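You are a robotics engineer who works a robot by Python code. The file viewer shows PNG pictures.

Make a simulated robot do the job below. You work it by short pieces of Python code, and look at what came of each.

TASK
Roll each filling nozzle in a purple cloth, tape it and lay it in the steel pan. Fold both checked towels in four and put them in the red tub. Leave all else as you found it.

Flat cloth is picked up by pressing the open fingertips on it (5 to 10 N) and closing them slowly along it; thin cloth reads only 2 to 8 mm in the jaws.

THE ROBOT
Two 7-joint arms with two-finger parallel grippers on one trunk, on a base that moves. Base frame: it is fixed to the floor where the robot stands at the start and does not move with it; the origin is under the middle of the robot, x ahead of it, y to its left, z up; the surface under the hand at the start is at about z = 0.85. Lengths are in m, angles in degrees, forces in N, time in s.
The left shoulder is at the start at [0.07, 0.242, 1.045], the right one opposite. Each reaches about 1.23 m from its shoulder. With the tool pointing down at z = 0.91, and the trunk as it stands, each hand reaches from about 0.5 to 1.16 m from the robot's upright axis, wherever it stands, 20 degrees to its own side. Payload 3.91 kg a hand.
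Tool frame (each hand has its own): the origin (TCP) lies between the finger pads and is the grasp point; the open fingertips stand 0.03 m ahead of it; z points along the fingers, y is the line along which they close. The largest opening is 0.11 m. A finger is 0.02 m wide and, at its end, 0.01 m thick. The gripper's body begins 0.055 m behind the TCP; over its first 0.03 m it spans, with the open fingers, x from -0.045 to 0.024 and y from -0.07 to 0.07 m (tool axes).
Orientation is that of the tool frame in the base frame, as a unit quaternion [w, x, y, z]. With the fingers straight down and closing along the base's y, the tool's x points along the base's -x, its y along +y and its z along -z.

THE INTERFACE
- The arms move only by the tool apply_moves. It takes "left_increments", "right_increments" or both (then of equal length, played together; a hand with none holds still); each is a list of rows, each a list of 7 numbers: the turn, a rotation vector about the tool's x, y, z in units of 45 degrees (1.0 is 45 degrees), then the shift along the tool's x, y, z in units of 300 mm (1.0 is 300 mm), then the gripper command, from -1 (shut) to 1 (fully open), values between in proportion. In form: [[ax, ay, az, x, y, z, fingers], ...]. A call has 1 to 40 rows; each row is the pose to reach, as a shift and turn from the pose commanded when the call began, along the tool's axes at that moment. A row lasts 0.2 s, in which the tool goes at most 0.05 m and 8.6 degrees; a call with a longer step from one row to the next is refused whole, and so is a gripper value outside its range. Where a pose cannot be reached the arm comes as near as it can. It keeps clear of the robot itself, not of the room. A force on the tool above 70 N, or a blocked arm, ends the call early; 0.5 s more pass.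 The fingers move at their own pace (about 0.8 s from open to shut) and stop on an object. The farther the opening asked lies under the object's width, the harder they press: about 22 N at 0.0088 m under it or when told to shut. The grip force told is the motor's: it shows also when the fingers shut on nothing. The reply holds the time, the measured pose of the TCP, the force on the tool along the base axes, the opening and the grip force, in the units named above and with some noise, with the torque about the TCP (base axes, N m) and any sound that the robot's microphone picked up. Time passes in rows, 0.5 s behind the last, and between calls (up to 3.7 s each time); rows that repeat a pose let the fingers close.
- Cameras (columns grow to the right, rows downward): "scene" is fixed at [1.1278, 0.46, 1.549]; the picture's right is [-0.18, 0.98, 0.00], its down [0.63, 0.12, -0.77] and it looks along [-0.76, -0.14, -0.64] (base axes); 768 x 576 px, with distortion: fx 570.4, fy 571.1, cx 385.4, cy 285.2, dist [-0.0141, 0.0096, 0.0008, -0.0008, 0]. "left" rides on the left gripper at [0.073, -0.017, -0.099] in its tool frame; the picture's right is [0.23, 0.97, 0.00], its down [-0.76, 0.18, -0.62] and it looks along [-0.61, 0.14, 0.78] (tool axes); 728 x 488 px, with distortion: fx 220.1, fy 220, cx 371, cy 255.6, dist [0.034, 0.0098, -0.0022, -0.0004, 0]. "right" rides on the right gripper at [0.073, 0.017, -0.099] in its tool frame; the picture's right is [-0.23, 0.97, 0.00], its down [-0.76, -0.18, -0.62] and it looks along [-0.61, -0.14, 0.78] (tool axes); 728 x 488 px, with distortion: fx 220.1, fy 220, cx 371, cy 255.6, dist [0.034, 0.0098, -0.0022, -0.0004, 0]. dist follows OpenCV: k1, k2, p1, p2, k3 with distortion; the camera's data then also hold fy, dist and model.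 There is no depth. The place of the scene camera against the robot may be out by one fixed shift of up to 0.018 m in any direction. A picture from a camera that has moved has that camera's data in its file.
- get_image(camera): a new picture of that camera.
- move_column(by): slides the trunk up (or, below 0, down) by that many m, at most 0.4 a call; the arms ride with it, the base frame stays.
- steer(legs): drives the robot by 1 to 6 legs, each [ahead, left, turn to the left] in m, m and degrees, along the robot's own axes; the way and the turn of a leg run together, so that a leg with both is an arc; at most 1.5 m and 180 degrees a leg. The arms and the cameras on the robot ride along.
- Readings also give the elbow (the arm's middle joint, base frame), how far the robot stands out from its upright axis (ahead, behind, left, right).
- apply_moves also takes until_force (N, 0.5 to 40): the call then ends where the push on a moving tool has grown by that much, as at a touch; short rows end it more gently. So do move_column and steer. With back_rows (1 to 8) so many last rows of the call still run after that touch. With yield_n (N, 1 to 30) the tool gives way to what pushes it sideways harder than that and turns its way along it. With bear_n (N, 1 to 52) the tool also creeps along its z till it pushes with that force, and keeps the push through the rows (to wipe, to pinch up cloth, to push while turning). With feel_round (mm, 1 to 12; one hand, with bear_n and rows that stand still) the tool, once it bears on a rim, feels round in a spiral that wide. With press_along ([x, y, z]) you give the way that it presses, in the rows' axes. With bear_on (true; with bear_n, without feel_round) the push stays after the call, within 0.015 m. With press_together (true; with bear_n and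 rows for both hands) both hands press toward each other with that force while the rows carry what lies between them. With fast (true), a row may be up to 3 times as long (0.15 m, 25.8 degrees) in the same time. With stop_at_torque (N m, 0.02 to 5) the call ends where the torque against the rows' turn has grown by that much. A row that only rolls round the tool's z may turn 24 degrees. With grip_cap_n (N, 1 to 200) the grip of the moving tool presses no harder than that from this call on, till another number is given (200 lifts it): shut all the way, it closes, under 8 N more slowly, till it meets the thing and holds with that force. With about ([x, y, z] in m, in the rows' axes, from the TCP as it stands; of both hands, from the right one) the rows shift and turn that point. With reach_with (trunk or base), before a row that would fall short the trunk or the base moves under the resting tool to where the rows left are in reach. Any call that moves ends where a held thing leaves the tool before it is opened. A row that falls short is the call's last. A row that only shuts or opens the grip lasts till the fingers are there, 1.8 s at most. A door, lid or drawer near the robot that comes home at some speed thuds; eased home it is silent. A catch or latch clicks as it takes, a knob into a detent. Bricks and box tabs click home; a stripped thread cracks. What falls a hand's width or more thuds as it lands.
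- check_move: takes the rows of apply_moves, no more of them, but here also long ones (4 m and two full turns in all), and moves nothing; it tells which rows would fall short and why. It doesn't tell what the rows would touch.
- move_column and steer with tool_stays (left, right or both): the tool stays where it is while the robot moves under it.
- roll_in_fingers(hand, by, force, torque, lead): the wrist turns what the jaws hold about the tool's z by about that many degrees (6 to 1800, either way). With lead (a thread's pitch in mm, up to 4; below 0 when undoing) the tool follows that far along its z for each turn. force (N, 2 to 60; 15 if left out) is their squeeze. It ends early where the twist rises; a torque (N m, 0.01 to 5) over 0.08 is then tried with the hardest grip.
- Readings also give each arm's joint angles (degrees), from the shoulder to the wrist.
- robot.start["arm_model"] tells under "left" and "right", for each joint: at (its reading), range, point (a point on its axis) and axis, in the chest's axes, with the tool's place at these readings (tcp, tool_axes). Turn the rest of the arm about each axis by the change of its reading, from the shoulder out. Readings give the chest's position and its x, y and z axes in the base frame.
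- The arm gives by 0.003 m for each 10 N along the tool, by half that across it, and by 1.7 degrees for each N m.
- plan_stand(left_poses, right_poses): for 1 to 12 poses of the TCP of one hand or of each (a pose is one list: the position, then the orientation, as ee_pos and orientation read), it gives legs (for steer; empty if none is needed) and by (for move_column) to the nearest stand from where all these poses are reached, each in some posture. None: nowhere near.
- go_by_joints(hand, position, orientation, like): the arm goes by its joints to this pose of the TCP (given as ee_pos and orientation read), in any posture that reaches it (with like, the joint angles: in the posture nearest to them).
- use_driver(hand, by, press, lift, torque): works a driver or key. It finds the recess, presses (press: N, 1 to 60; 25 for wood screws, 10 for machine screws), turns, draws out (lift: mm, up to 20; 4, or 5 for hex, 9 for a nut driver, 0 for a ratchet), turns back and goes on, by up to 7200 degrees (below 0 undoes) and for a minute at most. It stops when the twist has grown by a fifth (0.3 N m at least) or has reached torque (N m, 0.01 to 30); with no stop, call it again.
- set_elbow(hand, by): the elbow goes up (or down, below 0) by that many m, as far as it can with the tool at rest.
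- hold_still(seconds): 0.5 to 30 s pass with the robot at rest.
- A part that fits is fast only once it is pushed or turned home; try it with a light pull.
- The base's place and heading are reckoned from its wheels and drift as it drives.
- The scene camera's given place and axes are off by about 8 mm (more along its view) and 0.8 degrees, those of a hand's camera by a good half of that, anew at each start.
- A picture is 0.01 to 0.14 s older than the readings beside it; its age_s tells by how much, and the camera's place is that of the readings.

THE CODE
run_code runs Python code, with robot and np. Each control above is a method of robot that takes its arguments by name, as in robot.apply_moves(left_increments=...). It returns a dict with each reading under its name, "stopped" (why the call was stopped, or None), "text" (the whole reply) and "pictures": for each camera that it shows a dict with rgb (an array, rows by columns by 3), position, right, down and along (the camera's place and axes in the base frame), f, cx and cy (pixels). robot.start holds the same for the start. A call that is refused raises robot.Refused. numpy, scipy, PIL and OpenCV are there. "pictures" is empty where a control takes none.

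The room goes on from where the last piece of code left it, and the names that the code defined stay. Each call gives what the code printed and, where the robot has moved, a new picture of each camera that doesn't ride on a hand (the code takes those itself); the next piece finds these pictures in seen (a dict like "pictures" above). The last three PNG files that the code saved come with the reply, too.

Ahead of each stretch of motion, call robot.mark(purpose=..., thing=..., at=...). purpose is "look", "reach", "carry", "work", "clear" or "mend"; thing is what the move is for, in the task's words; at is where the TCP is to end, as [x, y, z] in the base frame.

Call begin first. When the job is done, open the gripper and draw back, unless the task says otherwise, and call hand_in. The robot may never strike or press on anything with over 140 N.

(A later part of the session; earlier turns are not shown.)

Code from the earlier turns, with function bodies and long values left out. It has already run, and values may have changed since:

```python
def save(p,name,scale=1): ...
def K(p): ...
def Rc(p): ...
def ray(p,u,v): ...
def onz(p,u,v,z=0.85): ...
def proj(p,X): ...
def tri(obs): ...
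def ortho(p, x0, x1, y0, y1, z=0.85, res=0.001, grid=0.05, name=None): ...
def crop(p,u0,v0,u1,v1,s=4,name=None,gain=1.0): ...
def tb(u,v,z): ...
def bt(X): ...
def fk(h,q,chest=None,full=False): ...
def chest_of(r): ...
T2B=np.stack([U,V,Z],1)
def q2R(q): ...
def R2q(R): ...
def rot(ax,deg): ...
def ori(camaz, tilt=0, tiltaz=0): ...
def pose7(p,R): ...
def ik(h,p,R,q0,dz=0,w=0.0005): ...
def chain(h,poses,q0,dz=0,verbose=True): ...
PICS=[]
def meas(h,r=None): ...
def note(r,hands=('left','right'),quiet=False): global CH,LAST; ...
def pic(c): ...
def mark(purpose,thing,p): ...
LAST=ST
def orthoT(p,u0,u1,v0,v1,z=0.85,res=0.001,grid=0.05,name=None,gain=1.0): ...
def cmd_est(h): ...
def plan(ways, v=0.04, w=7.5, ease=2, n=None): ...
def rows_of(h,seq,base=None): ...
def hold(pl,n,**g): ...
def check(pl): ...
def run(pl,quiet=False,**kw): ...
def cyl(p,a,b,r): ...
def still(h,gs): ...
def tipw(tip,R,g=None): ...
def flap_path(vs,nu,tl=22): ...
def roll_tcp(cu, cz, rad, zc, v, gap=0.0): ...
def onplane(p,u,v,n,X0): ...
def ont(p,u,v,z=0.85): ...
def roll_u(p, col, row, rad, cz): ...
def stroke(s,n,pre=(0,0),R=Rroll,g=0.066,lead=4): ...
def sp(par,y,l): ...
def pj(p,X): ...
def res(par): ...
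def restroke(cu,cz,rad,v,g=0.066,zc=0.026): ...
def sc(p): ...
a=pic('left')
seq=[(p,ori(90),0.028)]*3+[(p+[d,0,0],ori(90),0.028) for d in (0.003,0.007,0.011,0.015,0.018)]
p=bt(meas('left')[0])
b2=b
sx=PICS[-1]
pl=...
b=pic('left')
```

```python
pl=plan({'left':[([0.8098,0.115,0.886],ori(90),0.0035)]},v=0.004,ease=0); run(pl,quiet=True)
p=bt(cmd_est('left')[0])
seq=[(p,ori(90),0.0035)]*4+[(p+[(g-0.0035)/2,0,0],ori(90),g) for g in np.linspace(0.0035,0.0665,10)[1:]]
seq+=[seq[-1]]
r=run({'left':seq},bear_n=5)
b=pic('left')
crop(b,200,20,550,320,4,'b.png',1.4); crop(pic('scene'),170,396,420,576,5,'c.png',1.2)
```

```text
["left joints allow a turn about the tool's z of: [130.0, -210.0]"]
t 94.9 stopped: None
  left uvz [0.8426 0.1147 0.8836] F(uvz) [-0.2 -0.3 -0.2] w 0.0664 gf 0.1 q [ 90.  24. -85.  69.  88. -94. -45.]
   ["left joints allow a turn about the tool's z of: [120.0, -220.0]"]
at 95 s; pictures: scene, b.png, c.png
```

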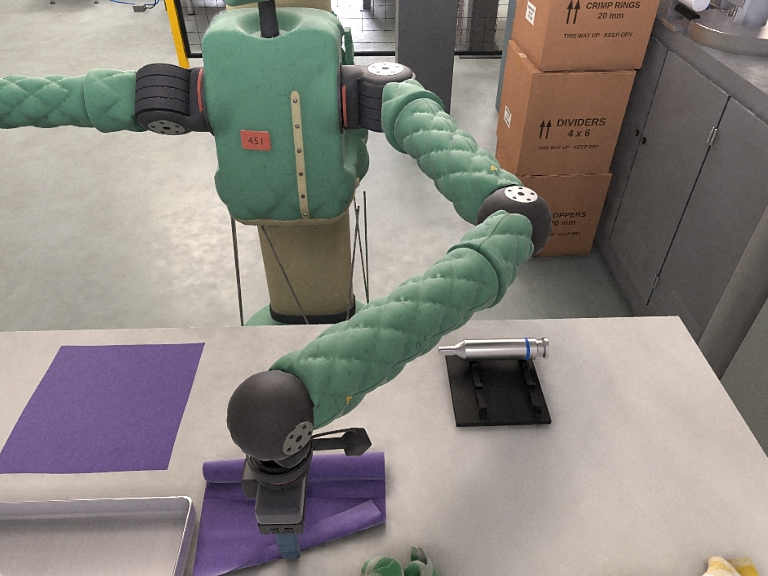

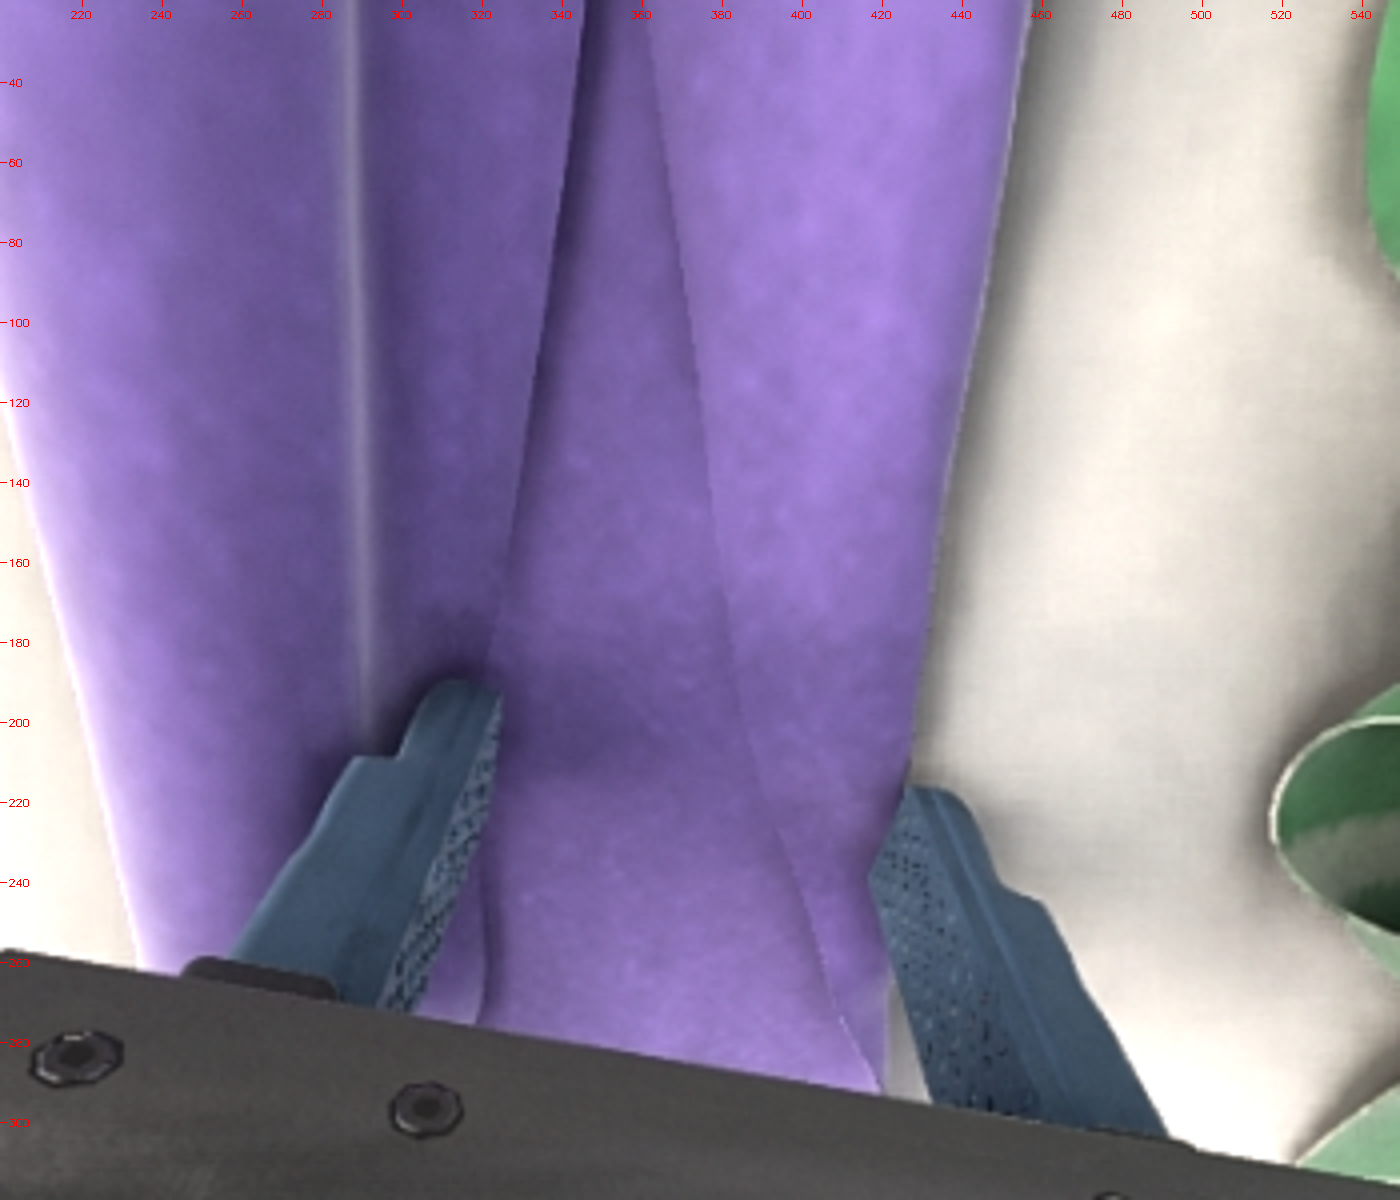

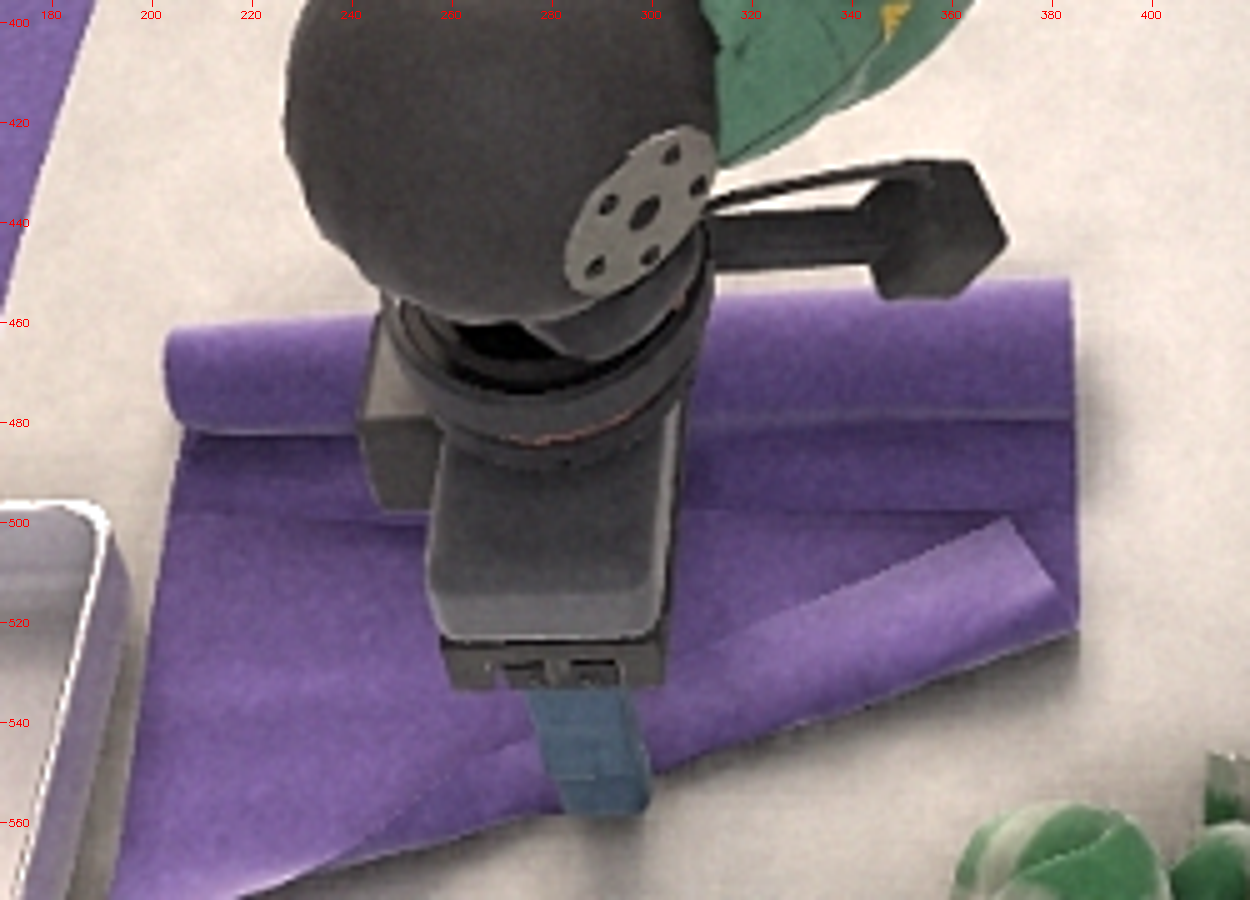

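```python
b3=b; sx=sc(PICS[-1])
print('edge',[ont(b3,u,v,0.853) for u,v in [(362,30),(373,100),(381,170),(390,215)]])
print('nose',[ont(b3,u,v,0.853) for u,v in [(456,30),(443,100),(432,170)]])
print('inner tail',[ont(b3,u,v,0.852) for u,v in [(345,30),(334,100),(324,170)]])
print('scene',[ont(sx,u,v,0.852) for u,v in [(371,499),(340,513),(310,526),(385,521),(340,539)]])
orthoT(b3,0.74,0.94,0.05,0.27,z=0.853,res=0.00025,grid=0.02,name='a.png',gain=1.3)
```

```text
edge [array([0.8175, 0.2004, 0.853 ]), array([0.8269, 0.1801, 0.853 ]), array([0.8388, 0.1502, 0.853 ]), array([0.8518, 0.1241, 0.853 ])]
nose [array([0.8544, 0.2087, 0.853 ]), array([0.8592, 0.1874, 0.853 ]), array([0.8671, 0.1567, 0.853 ])]
inner tail [array([0.8107, 0.1989, 0.852 ]), array([0.8088, 0.1757, 0.852 ]), array([0.8071, 0.1424, 0.852 ])]
scene [array([0.8147, 0.2106, 0.852 ]), array([0.833 , 0.1703, 0.852 ]), array([0.8493, 0.1328, 0.852 ]), array([0.8456, 0.2281, 0.852 ]), array([0.8672, 0.1714, 0.852 ])]
at 95 s; pictures: a.png
```

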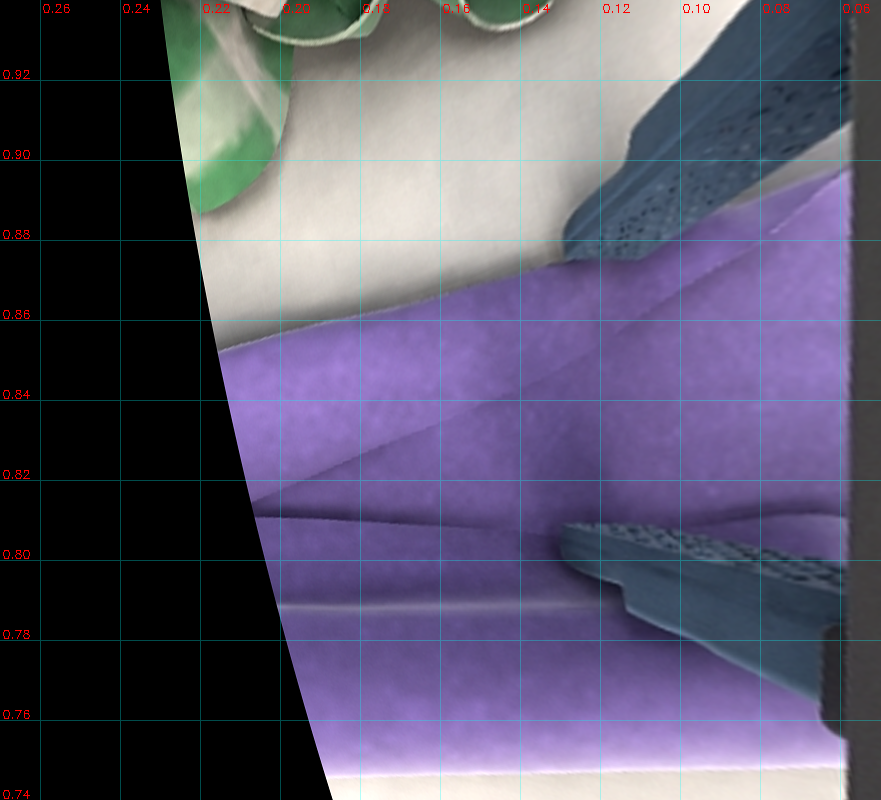

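```python
mark('mend','purple cloth',tb(0.857,0.185,0.881))
pl=plan({'left':[([0.843,0.117,0.9],ori(90),0.06),([0.83,0.16,0.91],None,0.02),([0.821,0.185,0.898],None,0.004),([0.821,0.185,0.885],None,0.004)]},v=[0.012,0.02,0.02,0.008],ease=1)
run(pl,quiet=True)
a=pic('left')
p=bt(cmd_est('left')[0])
seq=[(p,ori(90),0.004)]*4+[(p+[(g-0.004)/2,0,0],ori(90),g) for g in np.linspace(0.004,0.078,12)[1:]]
r=run({'left':seq},bear_n=5)
b=pic('left')
crop(a,200,20,550,320,4,'a.png',1.4);crop(b,200,20,550,320,4,'b.png',1.4); crop(pic('scene'),170,396,420,576,5,'c.png',1.2)
```

```text
["left joints allow a turn about the tool's z of: [120.0, -220.0]"]
t 100.5 stopped: None
  left uvz [0.8572 0.1852 0.8812] F(uvz) [-1.5 -0.1  5.1] w 0.0778 gf 0.1 q [ 89.  28. -84.  67.  87. -94. -51.]
   ["left joints allow a turn about the tool's z of: [120.0, -220.0]"]
at 101 s; pictures: scene, a.png, b.png, c.png
```

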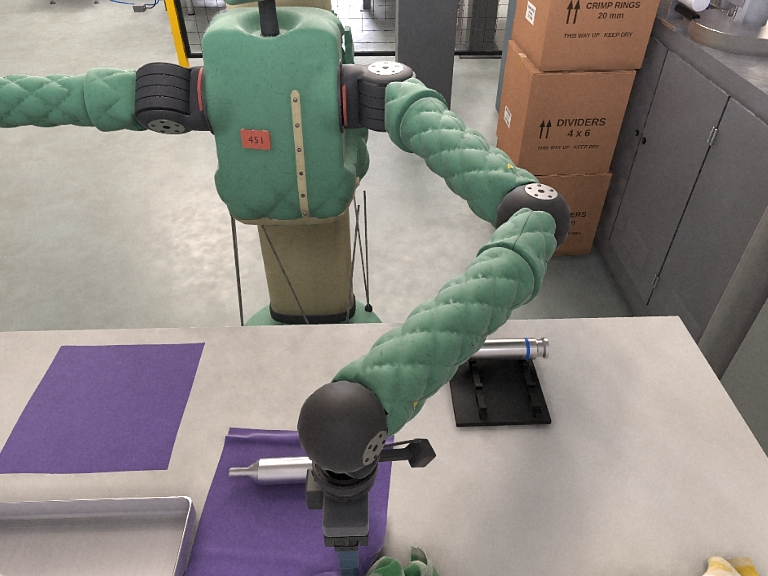

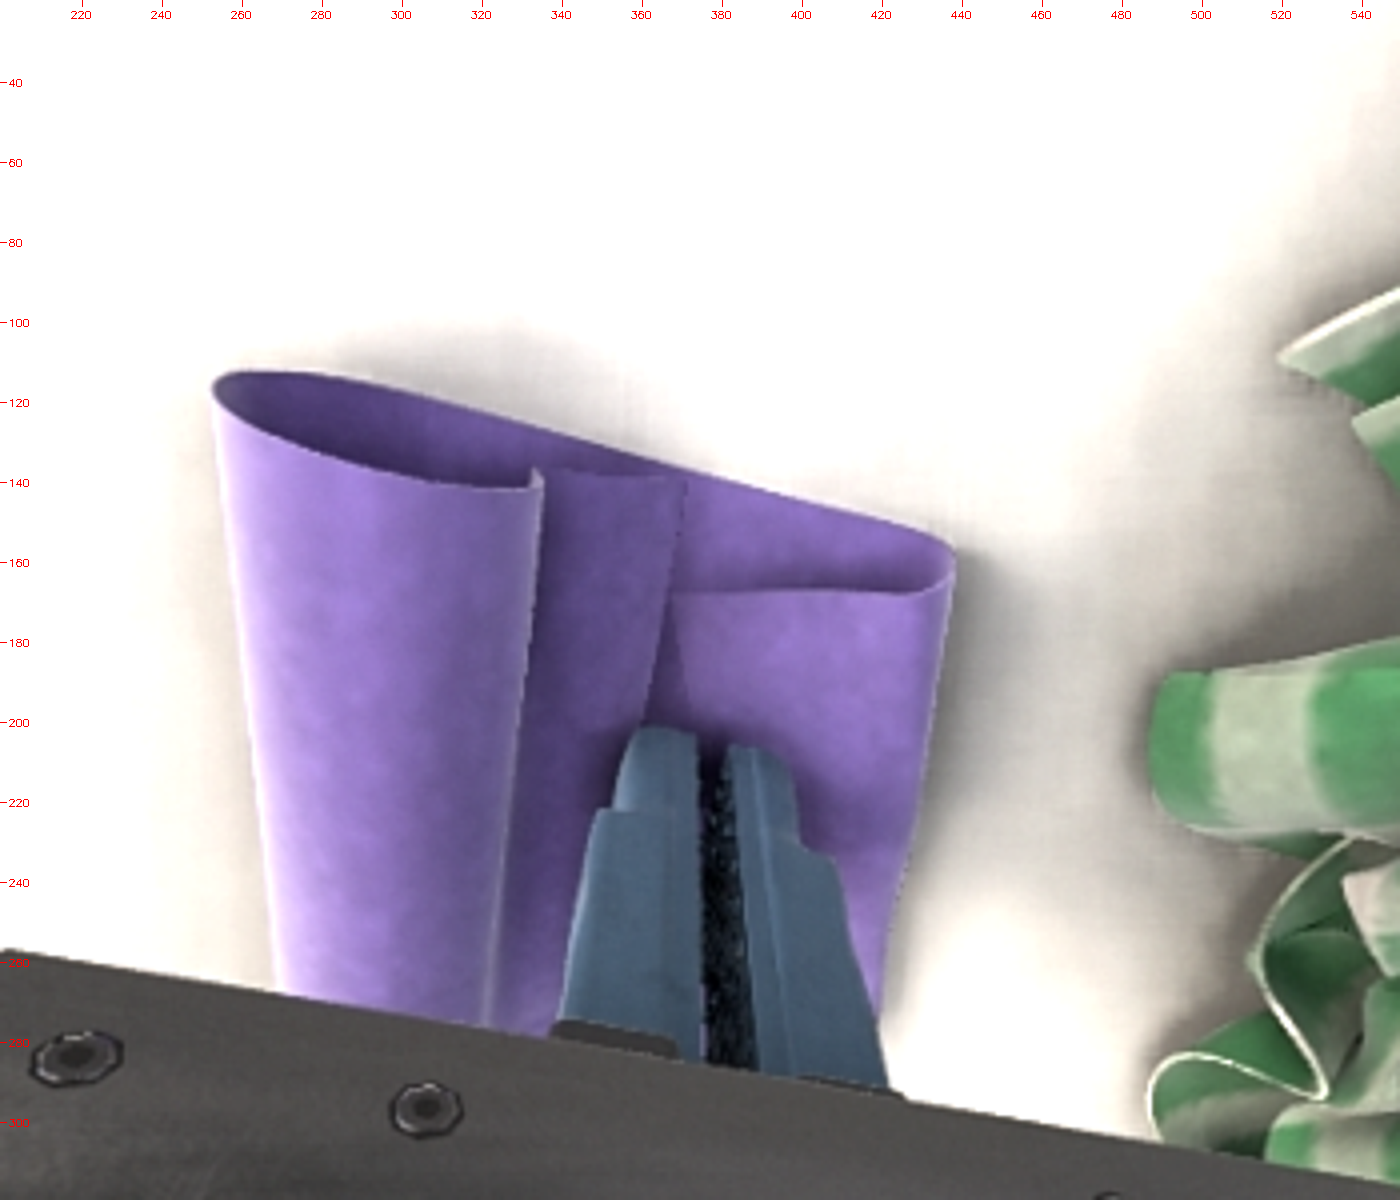

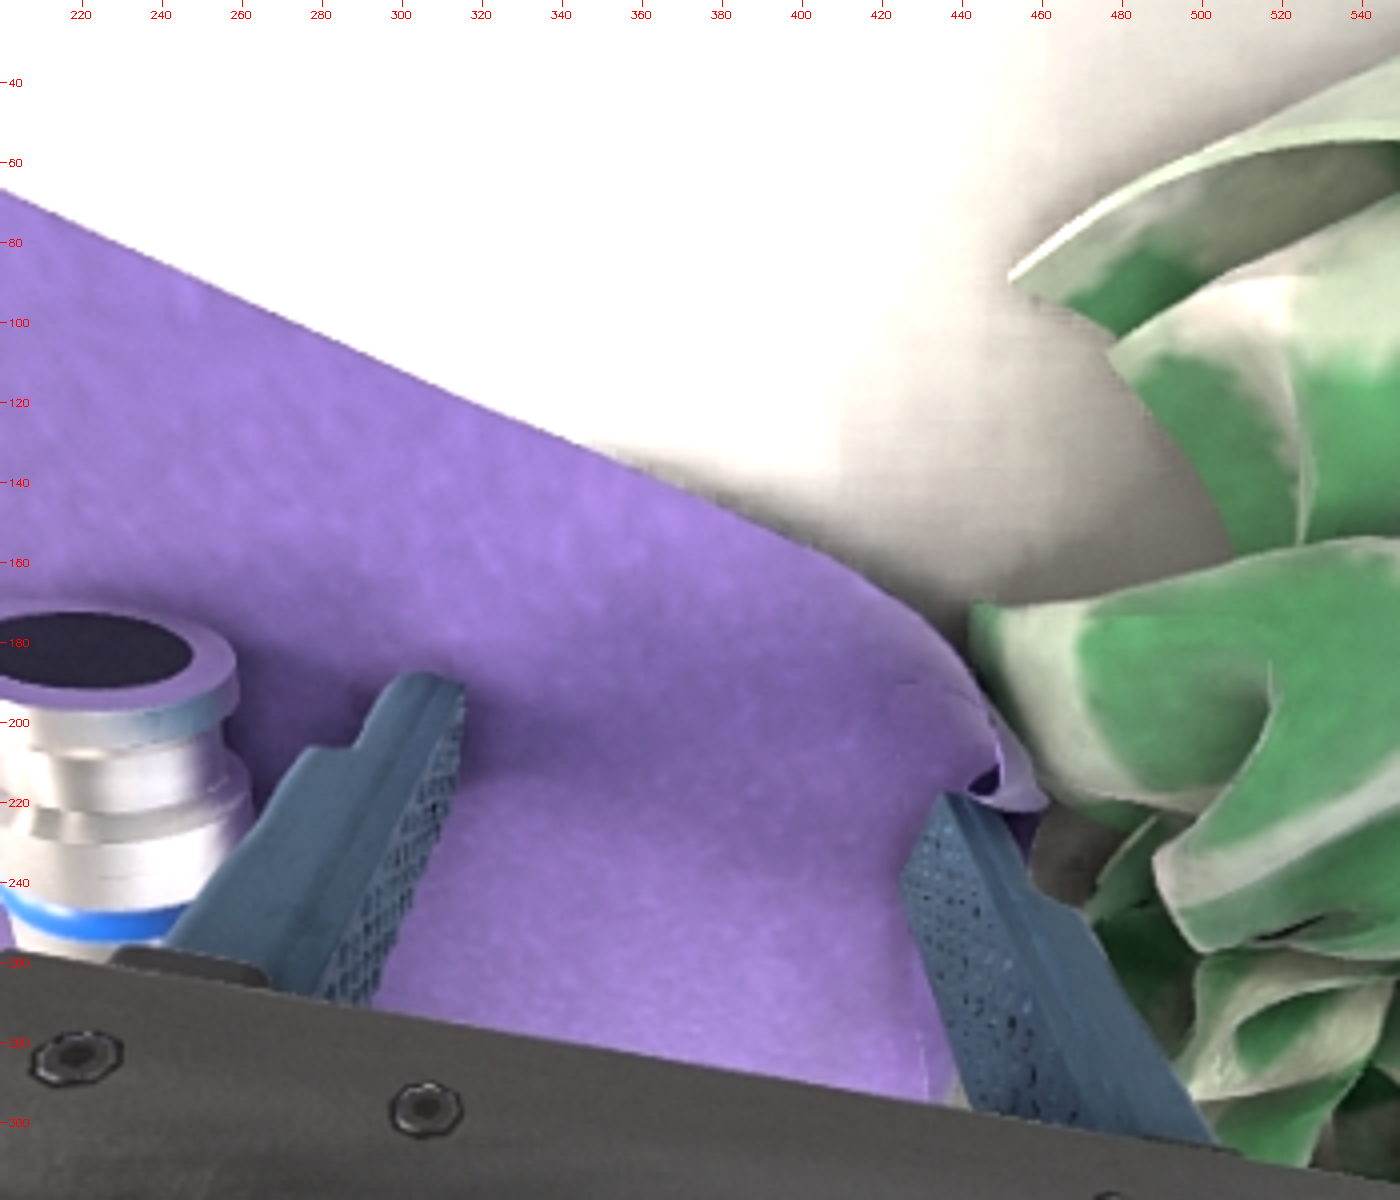

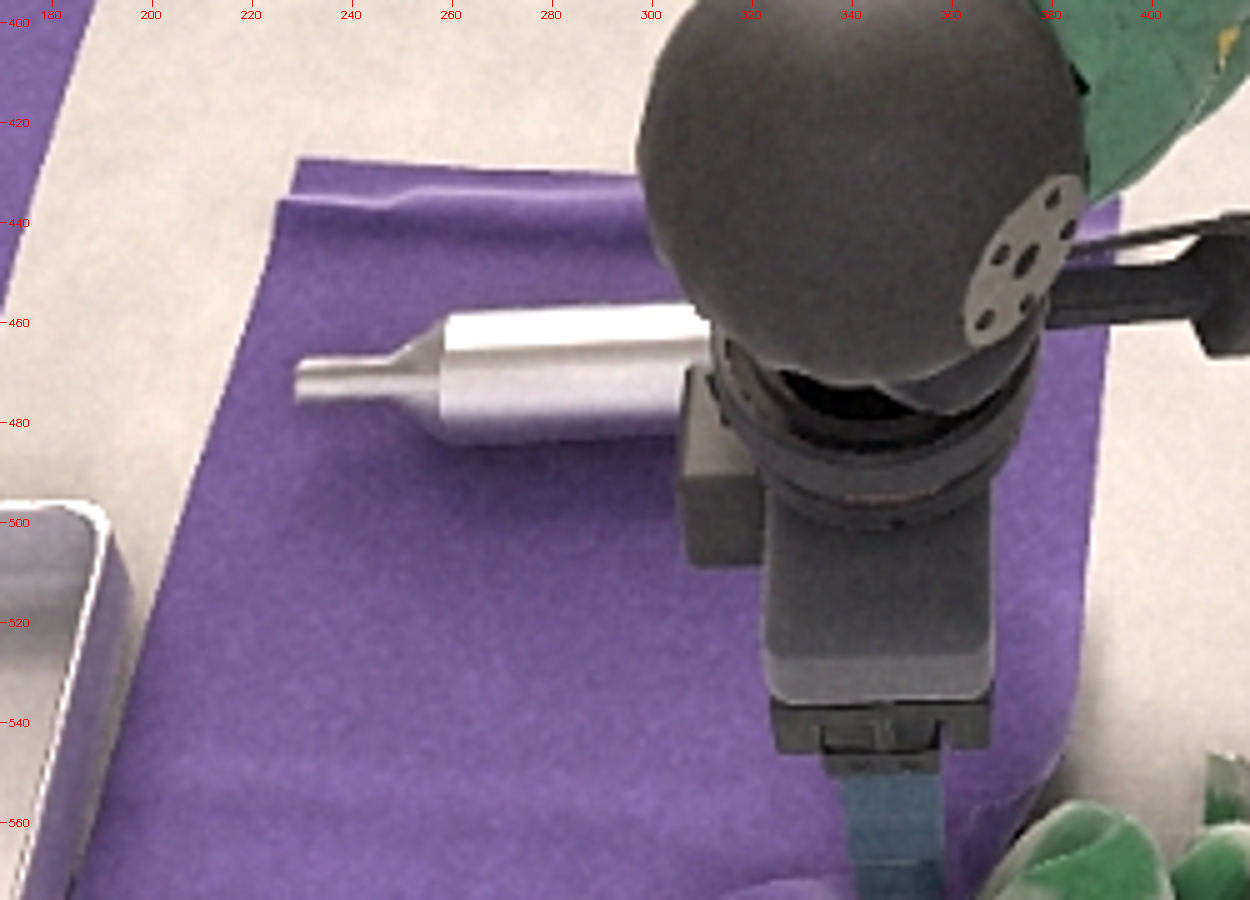

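```python
mark('mend','filling nozzle',tb(0.79,0.14,0.97))
pl=plan({'left':[([0.855,0.185,0.91],ori(90),0.07),([0.81,0.15,0.97],None,0.062)]},v=[0.012,0.03],ease=1)
run(pl)
P14={c:pic(c) for c in ['left','scene']}
save(P14['left'],'a.png',2); crop(P14['scene'],170,396,420,576,5,'c.png',1.2)
orthoT(sc(P14['scene']),0.66,0.96,-0.06,0.3,z=0.85,res=0.0004,grid=0.02,name='b.png',gain=1.2)
```

```text
t 102.6 stopped: None
  left uvz [0.81   0.15   0.9694] F(uvz) [-0.2  0.  -0.1] w 0.0619 gf 0.1 q [  93.   29.  -82.   75.   90. -100.  -44.]
   ["left joints allow a turn about the tool's z of: [120.0, -210.0]"]
at 103 s; pictures: scene, a.png, c.png, b.png
```

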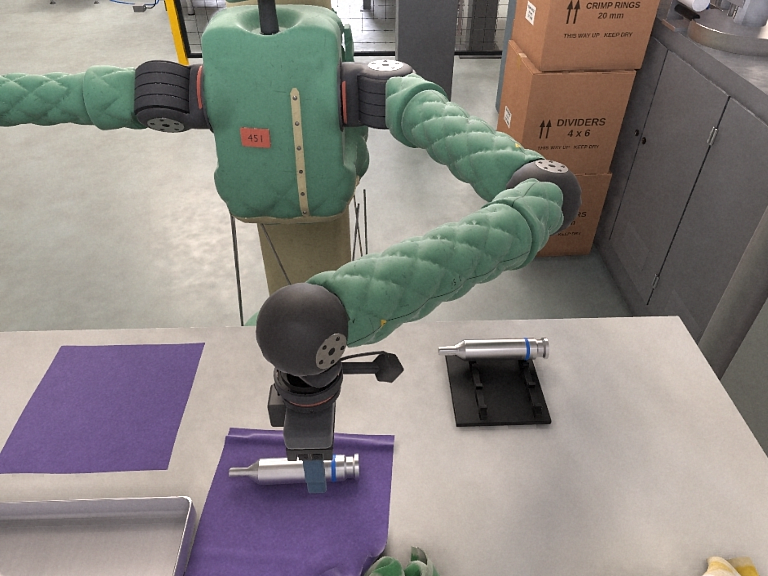

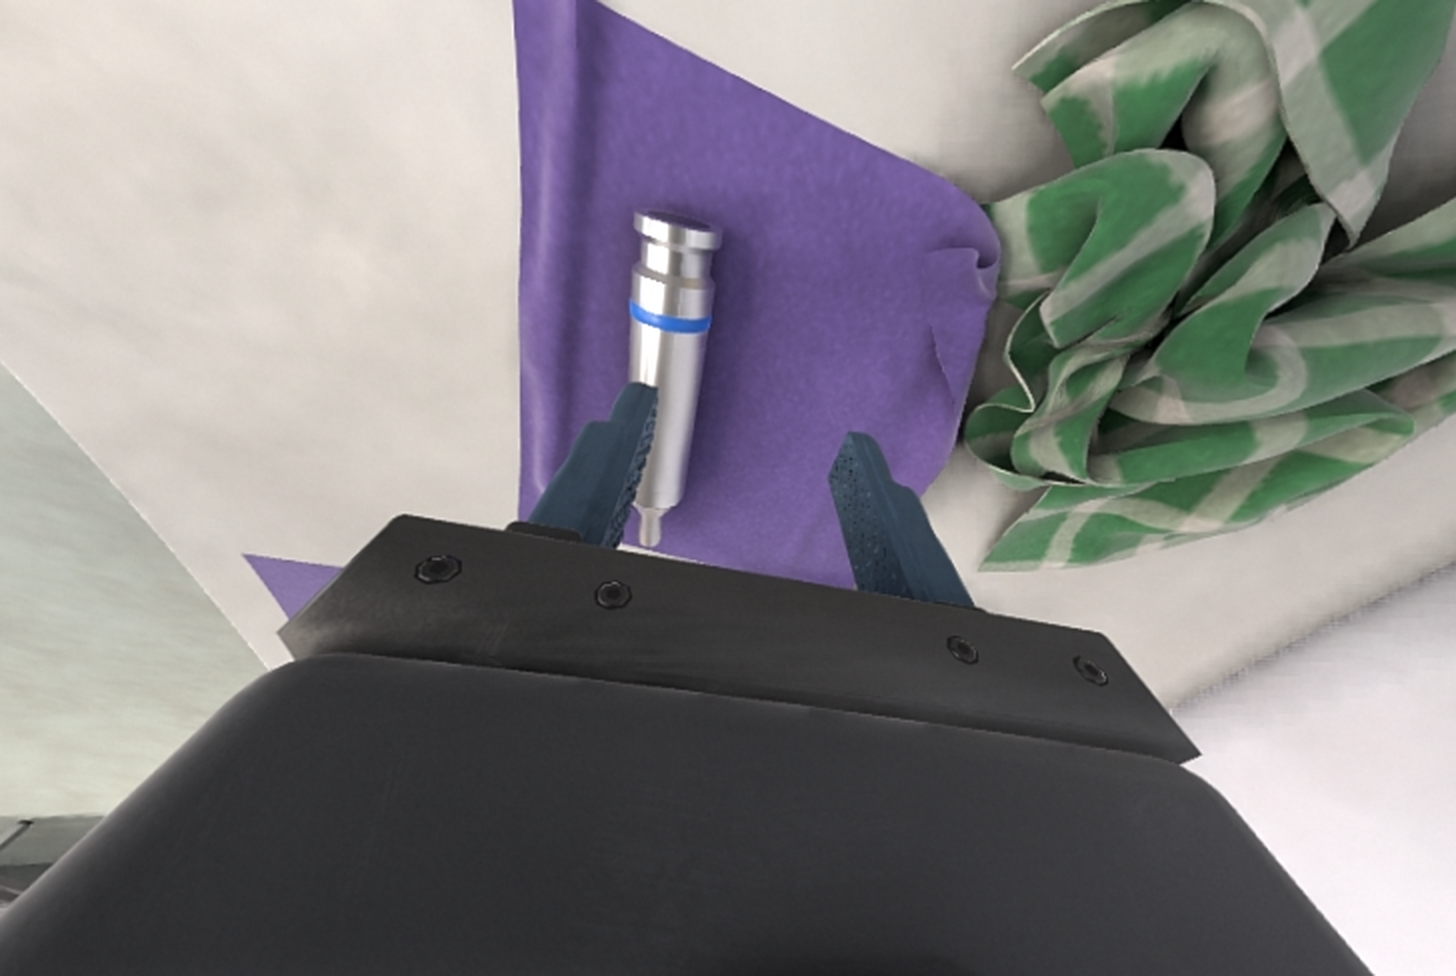

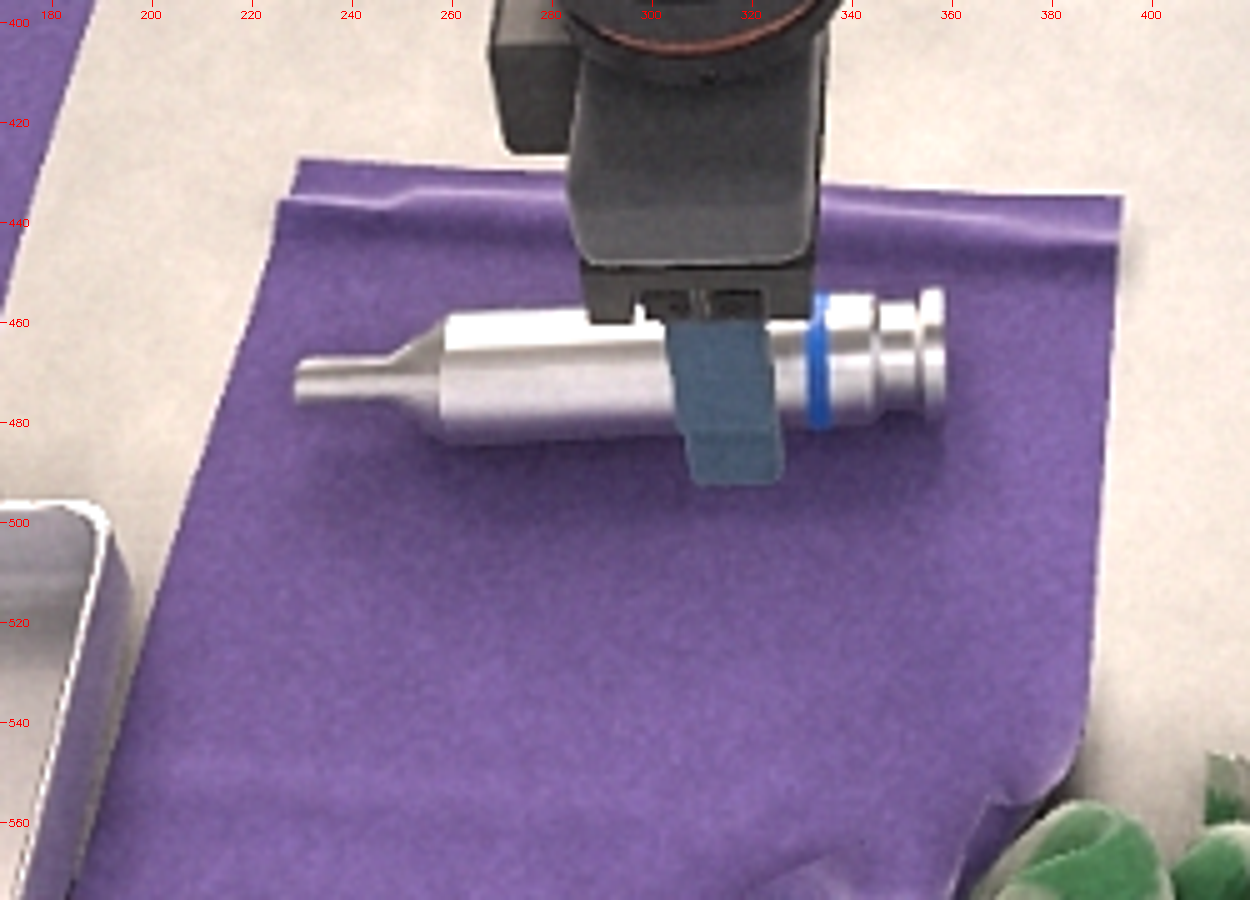

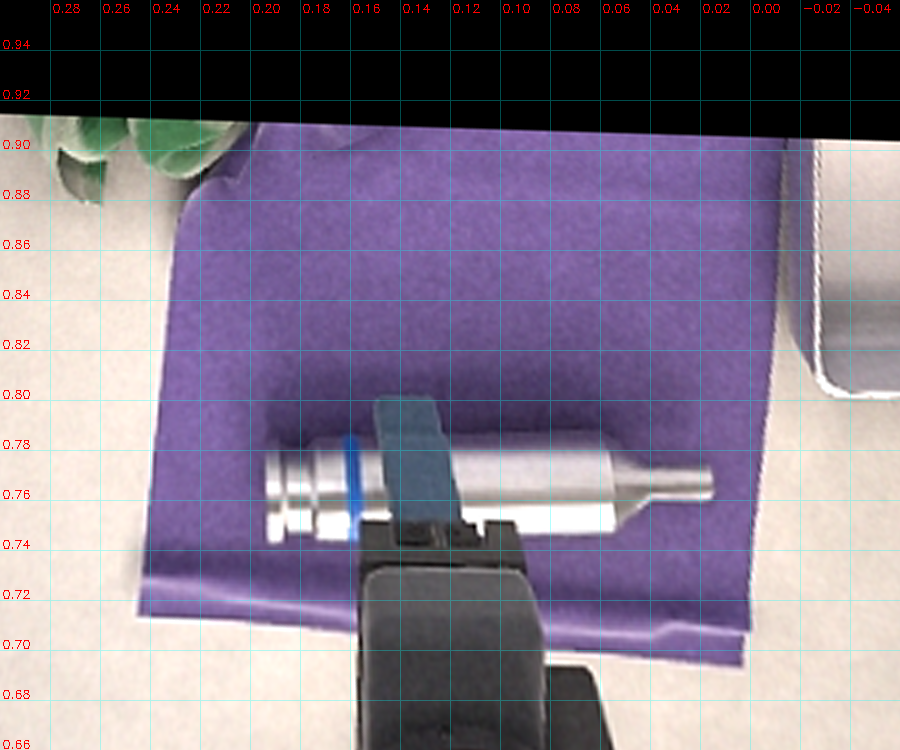

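```python
L14=P14['left'];S14=sc(P14['scene'])
print('nozzle end/tip',ont(L14,339.5,113,0.8685),ont(L14,325,268,0.8685),ont(L14,335.5,160,0.8685),ont(L14,329,245,0.8685))
print('near edge',[ont(L14,u,v,0.85) for u,v in [(256.5,2),(260,100),(260,200),(259.5,250)]],ont(S14,230,427.3),ont(S14,394.5,435))
orthoT(L14,0.68,0.96,0.0,0.27,z=0.8685,res=0.0003,grid=0.02,name='a.png',gain=1.2)
crop(L14,430,70,540,230,7,'b.png',1.3)
```

```text
nozzle end/tip [0.7739 0.1975 0.8685] [0.7782 0.0374 0.8685] [0.7749 0.1638 0.8685] [0.7791 0.0729 0.8685]
near edge [array([0.714 , 0.2387, 0.85  ]), array([0.7102, 0.1882, 0.85  ]), array([0.7021, 0.1005, 0.85  ]), array([0.696 , 0.0319, 0.85  ])] [0.6933 0.004  0.85  ] [0.7142 0.2458 0.85  ]
at 103 s; pictures: a.png, b.png
```

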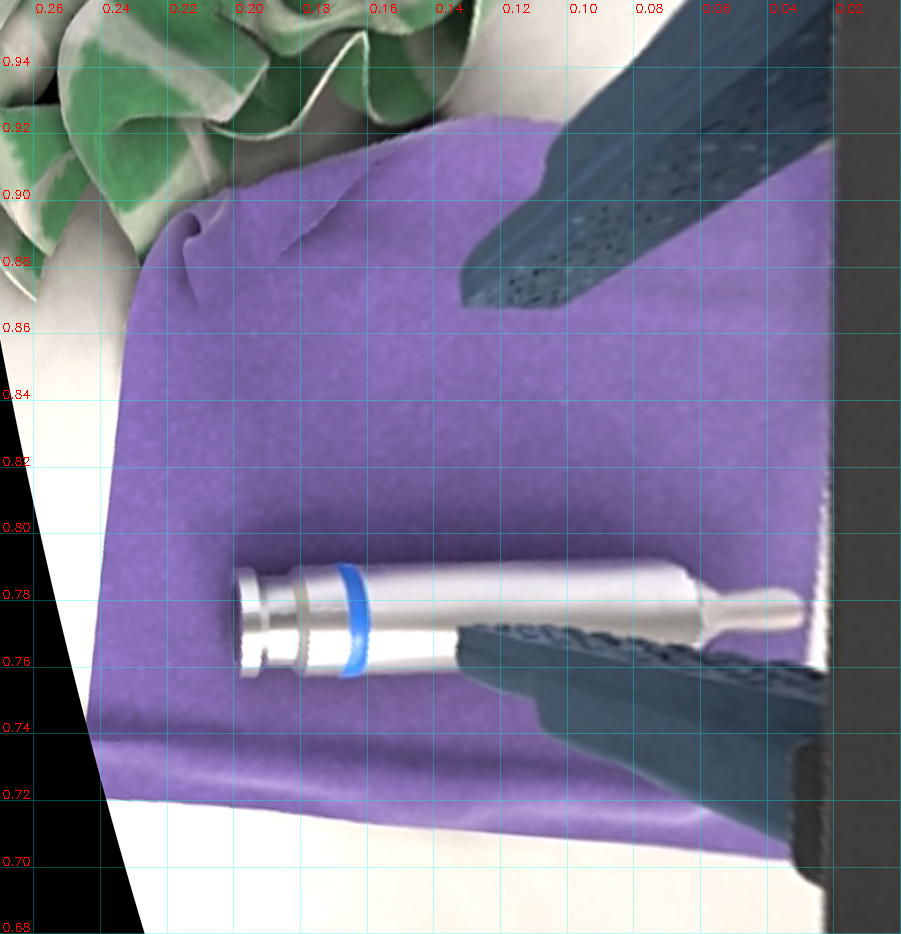

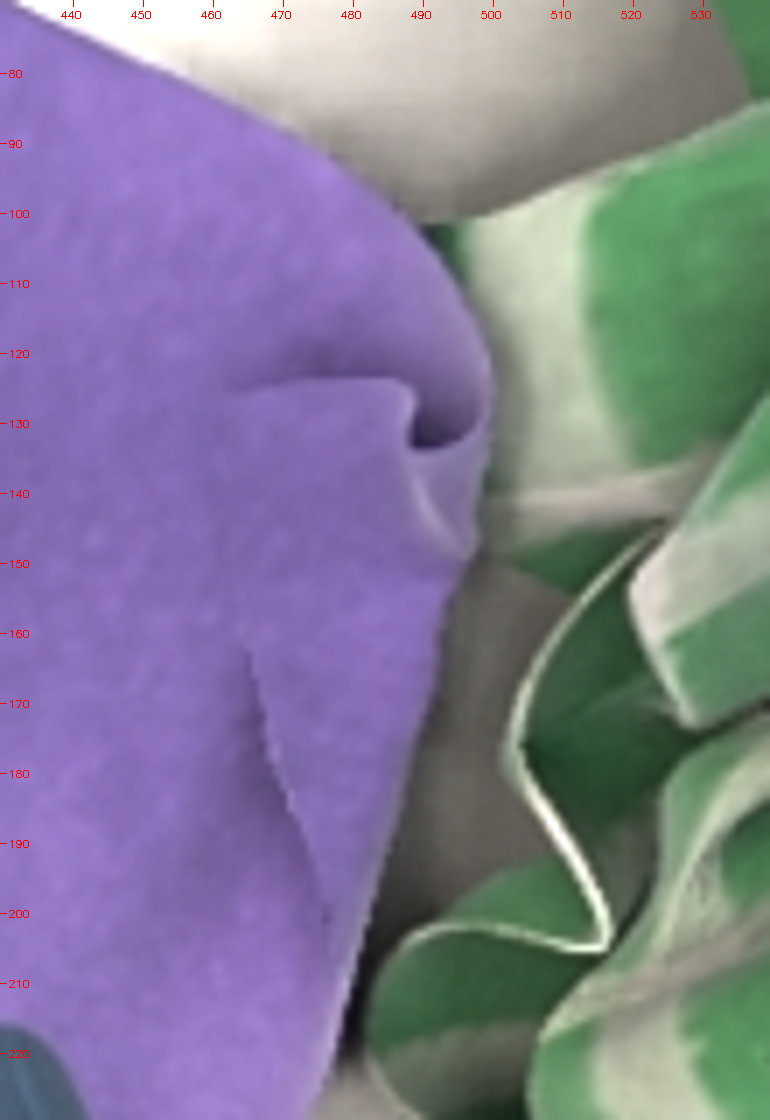

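```python
mark('mend','filling nozzle',tb(0.7758,0.125,0.885))
pl=plan({'left':[([0.777,0.127,0.925],ori(91.5),0.056),([0.7758,0.125,0.885],None,0.056)],
         'right':[([0.55,-0.42,1.07],ori(-90,28,0),0.03),([0.6,-0.3,1.05],ori(-92,14,0),0.027)]},v=[0.035,0.03])
hold(pl,3,left=0.0); run(pl)
mark('mend','filling nozzle',tb(0.8077,0.1275,0.884))
pl=plan({'left':[([0.777,0.125,0.894],ori(91.5),0),([0.806,0.1275,0.894],ori(85),0),([0.8077,0.1275,0.8845],None,0)],
         'right':[([0.62,-0.25,1.04],ori(-93,10,0),0.027),([0.68,-0.12,1.02],ori(-95),0.027),([0.69,-0.09,1.01],None,0.027)]},v=[0.03,0.035,0.012])
run(pl)
```

```text
t 106.1 stopped: None
  left uvz [0.7753 0.1252 0.8852] F(uvz) [-0.6  0.   1. ] w 0.0339 gf 21.6 q [ 88.  30. -83.  82.  87. -96. -37.]
  right uvz [ 0.5992 -0.2997  1.05  ] F(uvz) [-0.3 -0.4  0.1] w 0.0263 gf 0.0 q [ 129.   57. -117.  114.  -80.   80.  145.]
   ["left joints allow a turn about the tool's z of: [130.0, -210.0]", "right joints allow a turn about the tool's z of: [30.0, -310.0]"]
t 109.4 stopped: None
  left uvz [0.8078 0.1279 0.8853] F(uvz) [-0.  -0.1  0.6] w 0.0339 gf 21.7 q [ 88.  28. -83.  77.  86. -95. -46.]
  right uvz [ 0.69   -0.0899  1.011 ] F(uvz) [-0.3 -0.3  0. ] w 0.0263 gf 0.1 q [ 119.   32. -114.   94.  -66.   81.  151.]
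   ["left joints allow a turn about the tool's z of: [120.0, -220.0]", "right joints allow a turn about the tool's z of: [30.0, -320.0]"]
at 109 s; pictures: scene
```

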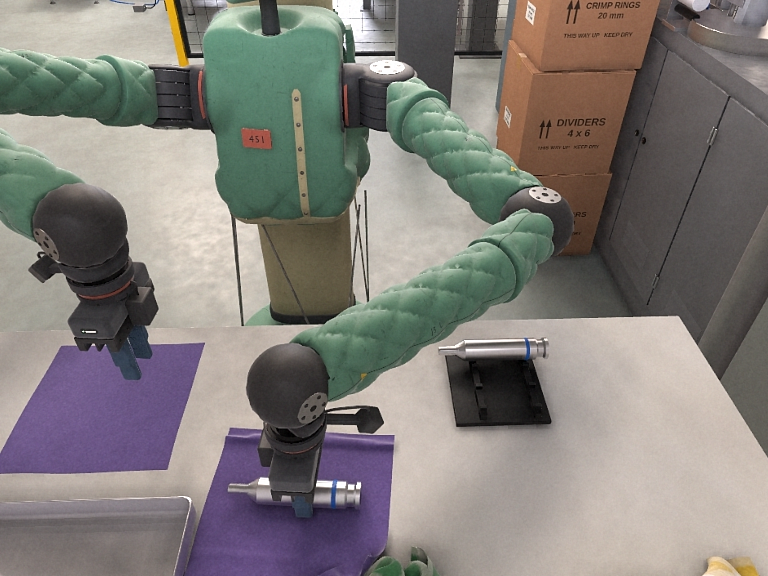

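```python
def frame(O,yaw):
    a=np.radians(yaw); f=np.array([np.cos(a),np.sin(a),0]); l=np.array([-np.sin(a),np.cos(a),0])
    return lambda du,dv,z: np.array([O[0],O[1],0])+f*du+l*dv+[0,0,z]
def release(h,gs):
    p,R=cmd_est(h); run({h:[(bt(p),R,g) for g in gs]},quiet=True)
def pinch(hands,g0=0.027,F=7):
    gs=[g0]*3+list(np.arange(g0-0.004,0.0105,-0.004))+[0.0,0.0]
    r=run({h:still(h,gs) for h in hands},bear_n=F)
    weak=[h for h in hands if LAST[h+'_grasp_force']<8]
    if weak: r=run({h:still(h,[0.0035,0.0]) for h in weak})
    return r
C=frame((0.704,0.124),-5)
release('left',[0.032,0.037,0.041,0.046])
mark('reach','purple cloth',T2B@C(0.018,0.08,0.882))
pl=plan({'left':[(C(0.103,0.016,0.928),ori(85),0.046),(C(0.06,0.05,0.94),None,0.036),(C(0.02,0.08,0.912),None,0.027),(C(0.018,0.08,0.884),None,0.027)],
         'right':[(C(0.008,-0.18,0.995),ori(-95),0.027),(C(0.016,-0.12,0.955),None,0.027),(C(0.018,-0.083,0.912),None,0.027),(C(0.018,-0.08,0.884),None,0.027)]},v=0.03)
run(pl)
P15={c:pic(c) for c in ['left','right']}
crop(P15['left'],250,100,600,330,4,'a.png',1.2); crop(P15['right'],170,110,520,340,4,'b.png',1.2)
```

```text
["left joints allow a turn about the tool's z of: [120.0, -220.0]"]
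t 114.0 stopped: None
  left uvz [0.7297 0.2012 0.8838] F(uvz) [-0.4  0.2 -0.3] w 0.0274 gf 0.1 q [ 87.  39. -82.  92.  88. -95. -43.]
  right uvz [0.7146 0.0422 0.8827] F(uvz) [-0.2 -0.3  0.1] w 0.0263 gf 0.1 q [ 110.   18. -116.   87.  -70.   73.  157.]
   ["left joints allow a turn about the tool's z of: [120.0, -210.0]", "right joints allow a turn about the tool's z of: [30.0, -330.0]"]
at 114 s; pictures: scene, a.png, b.png
```

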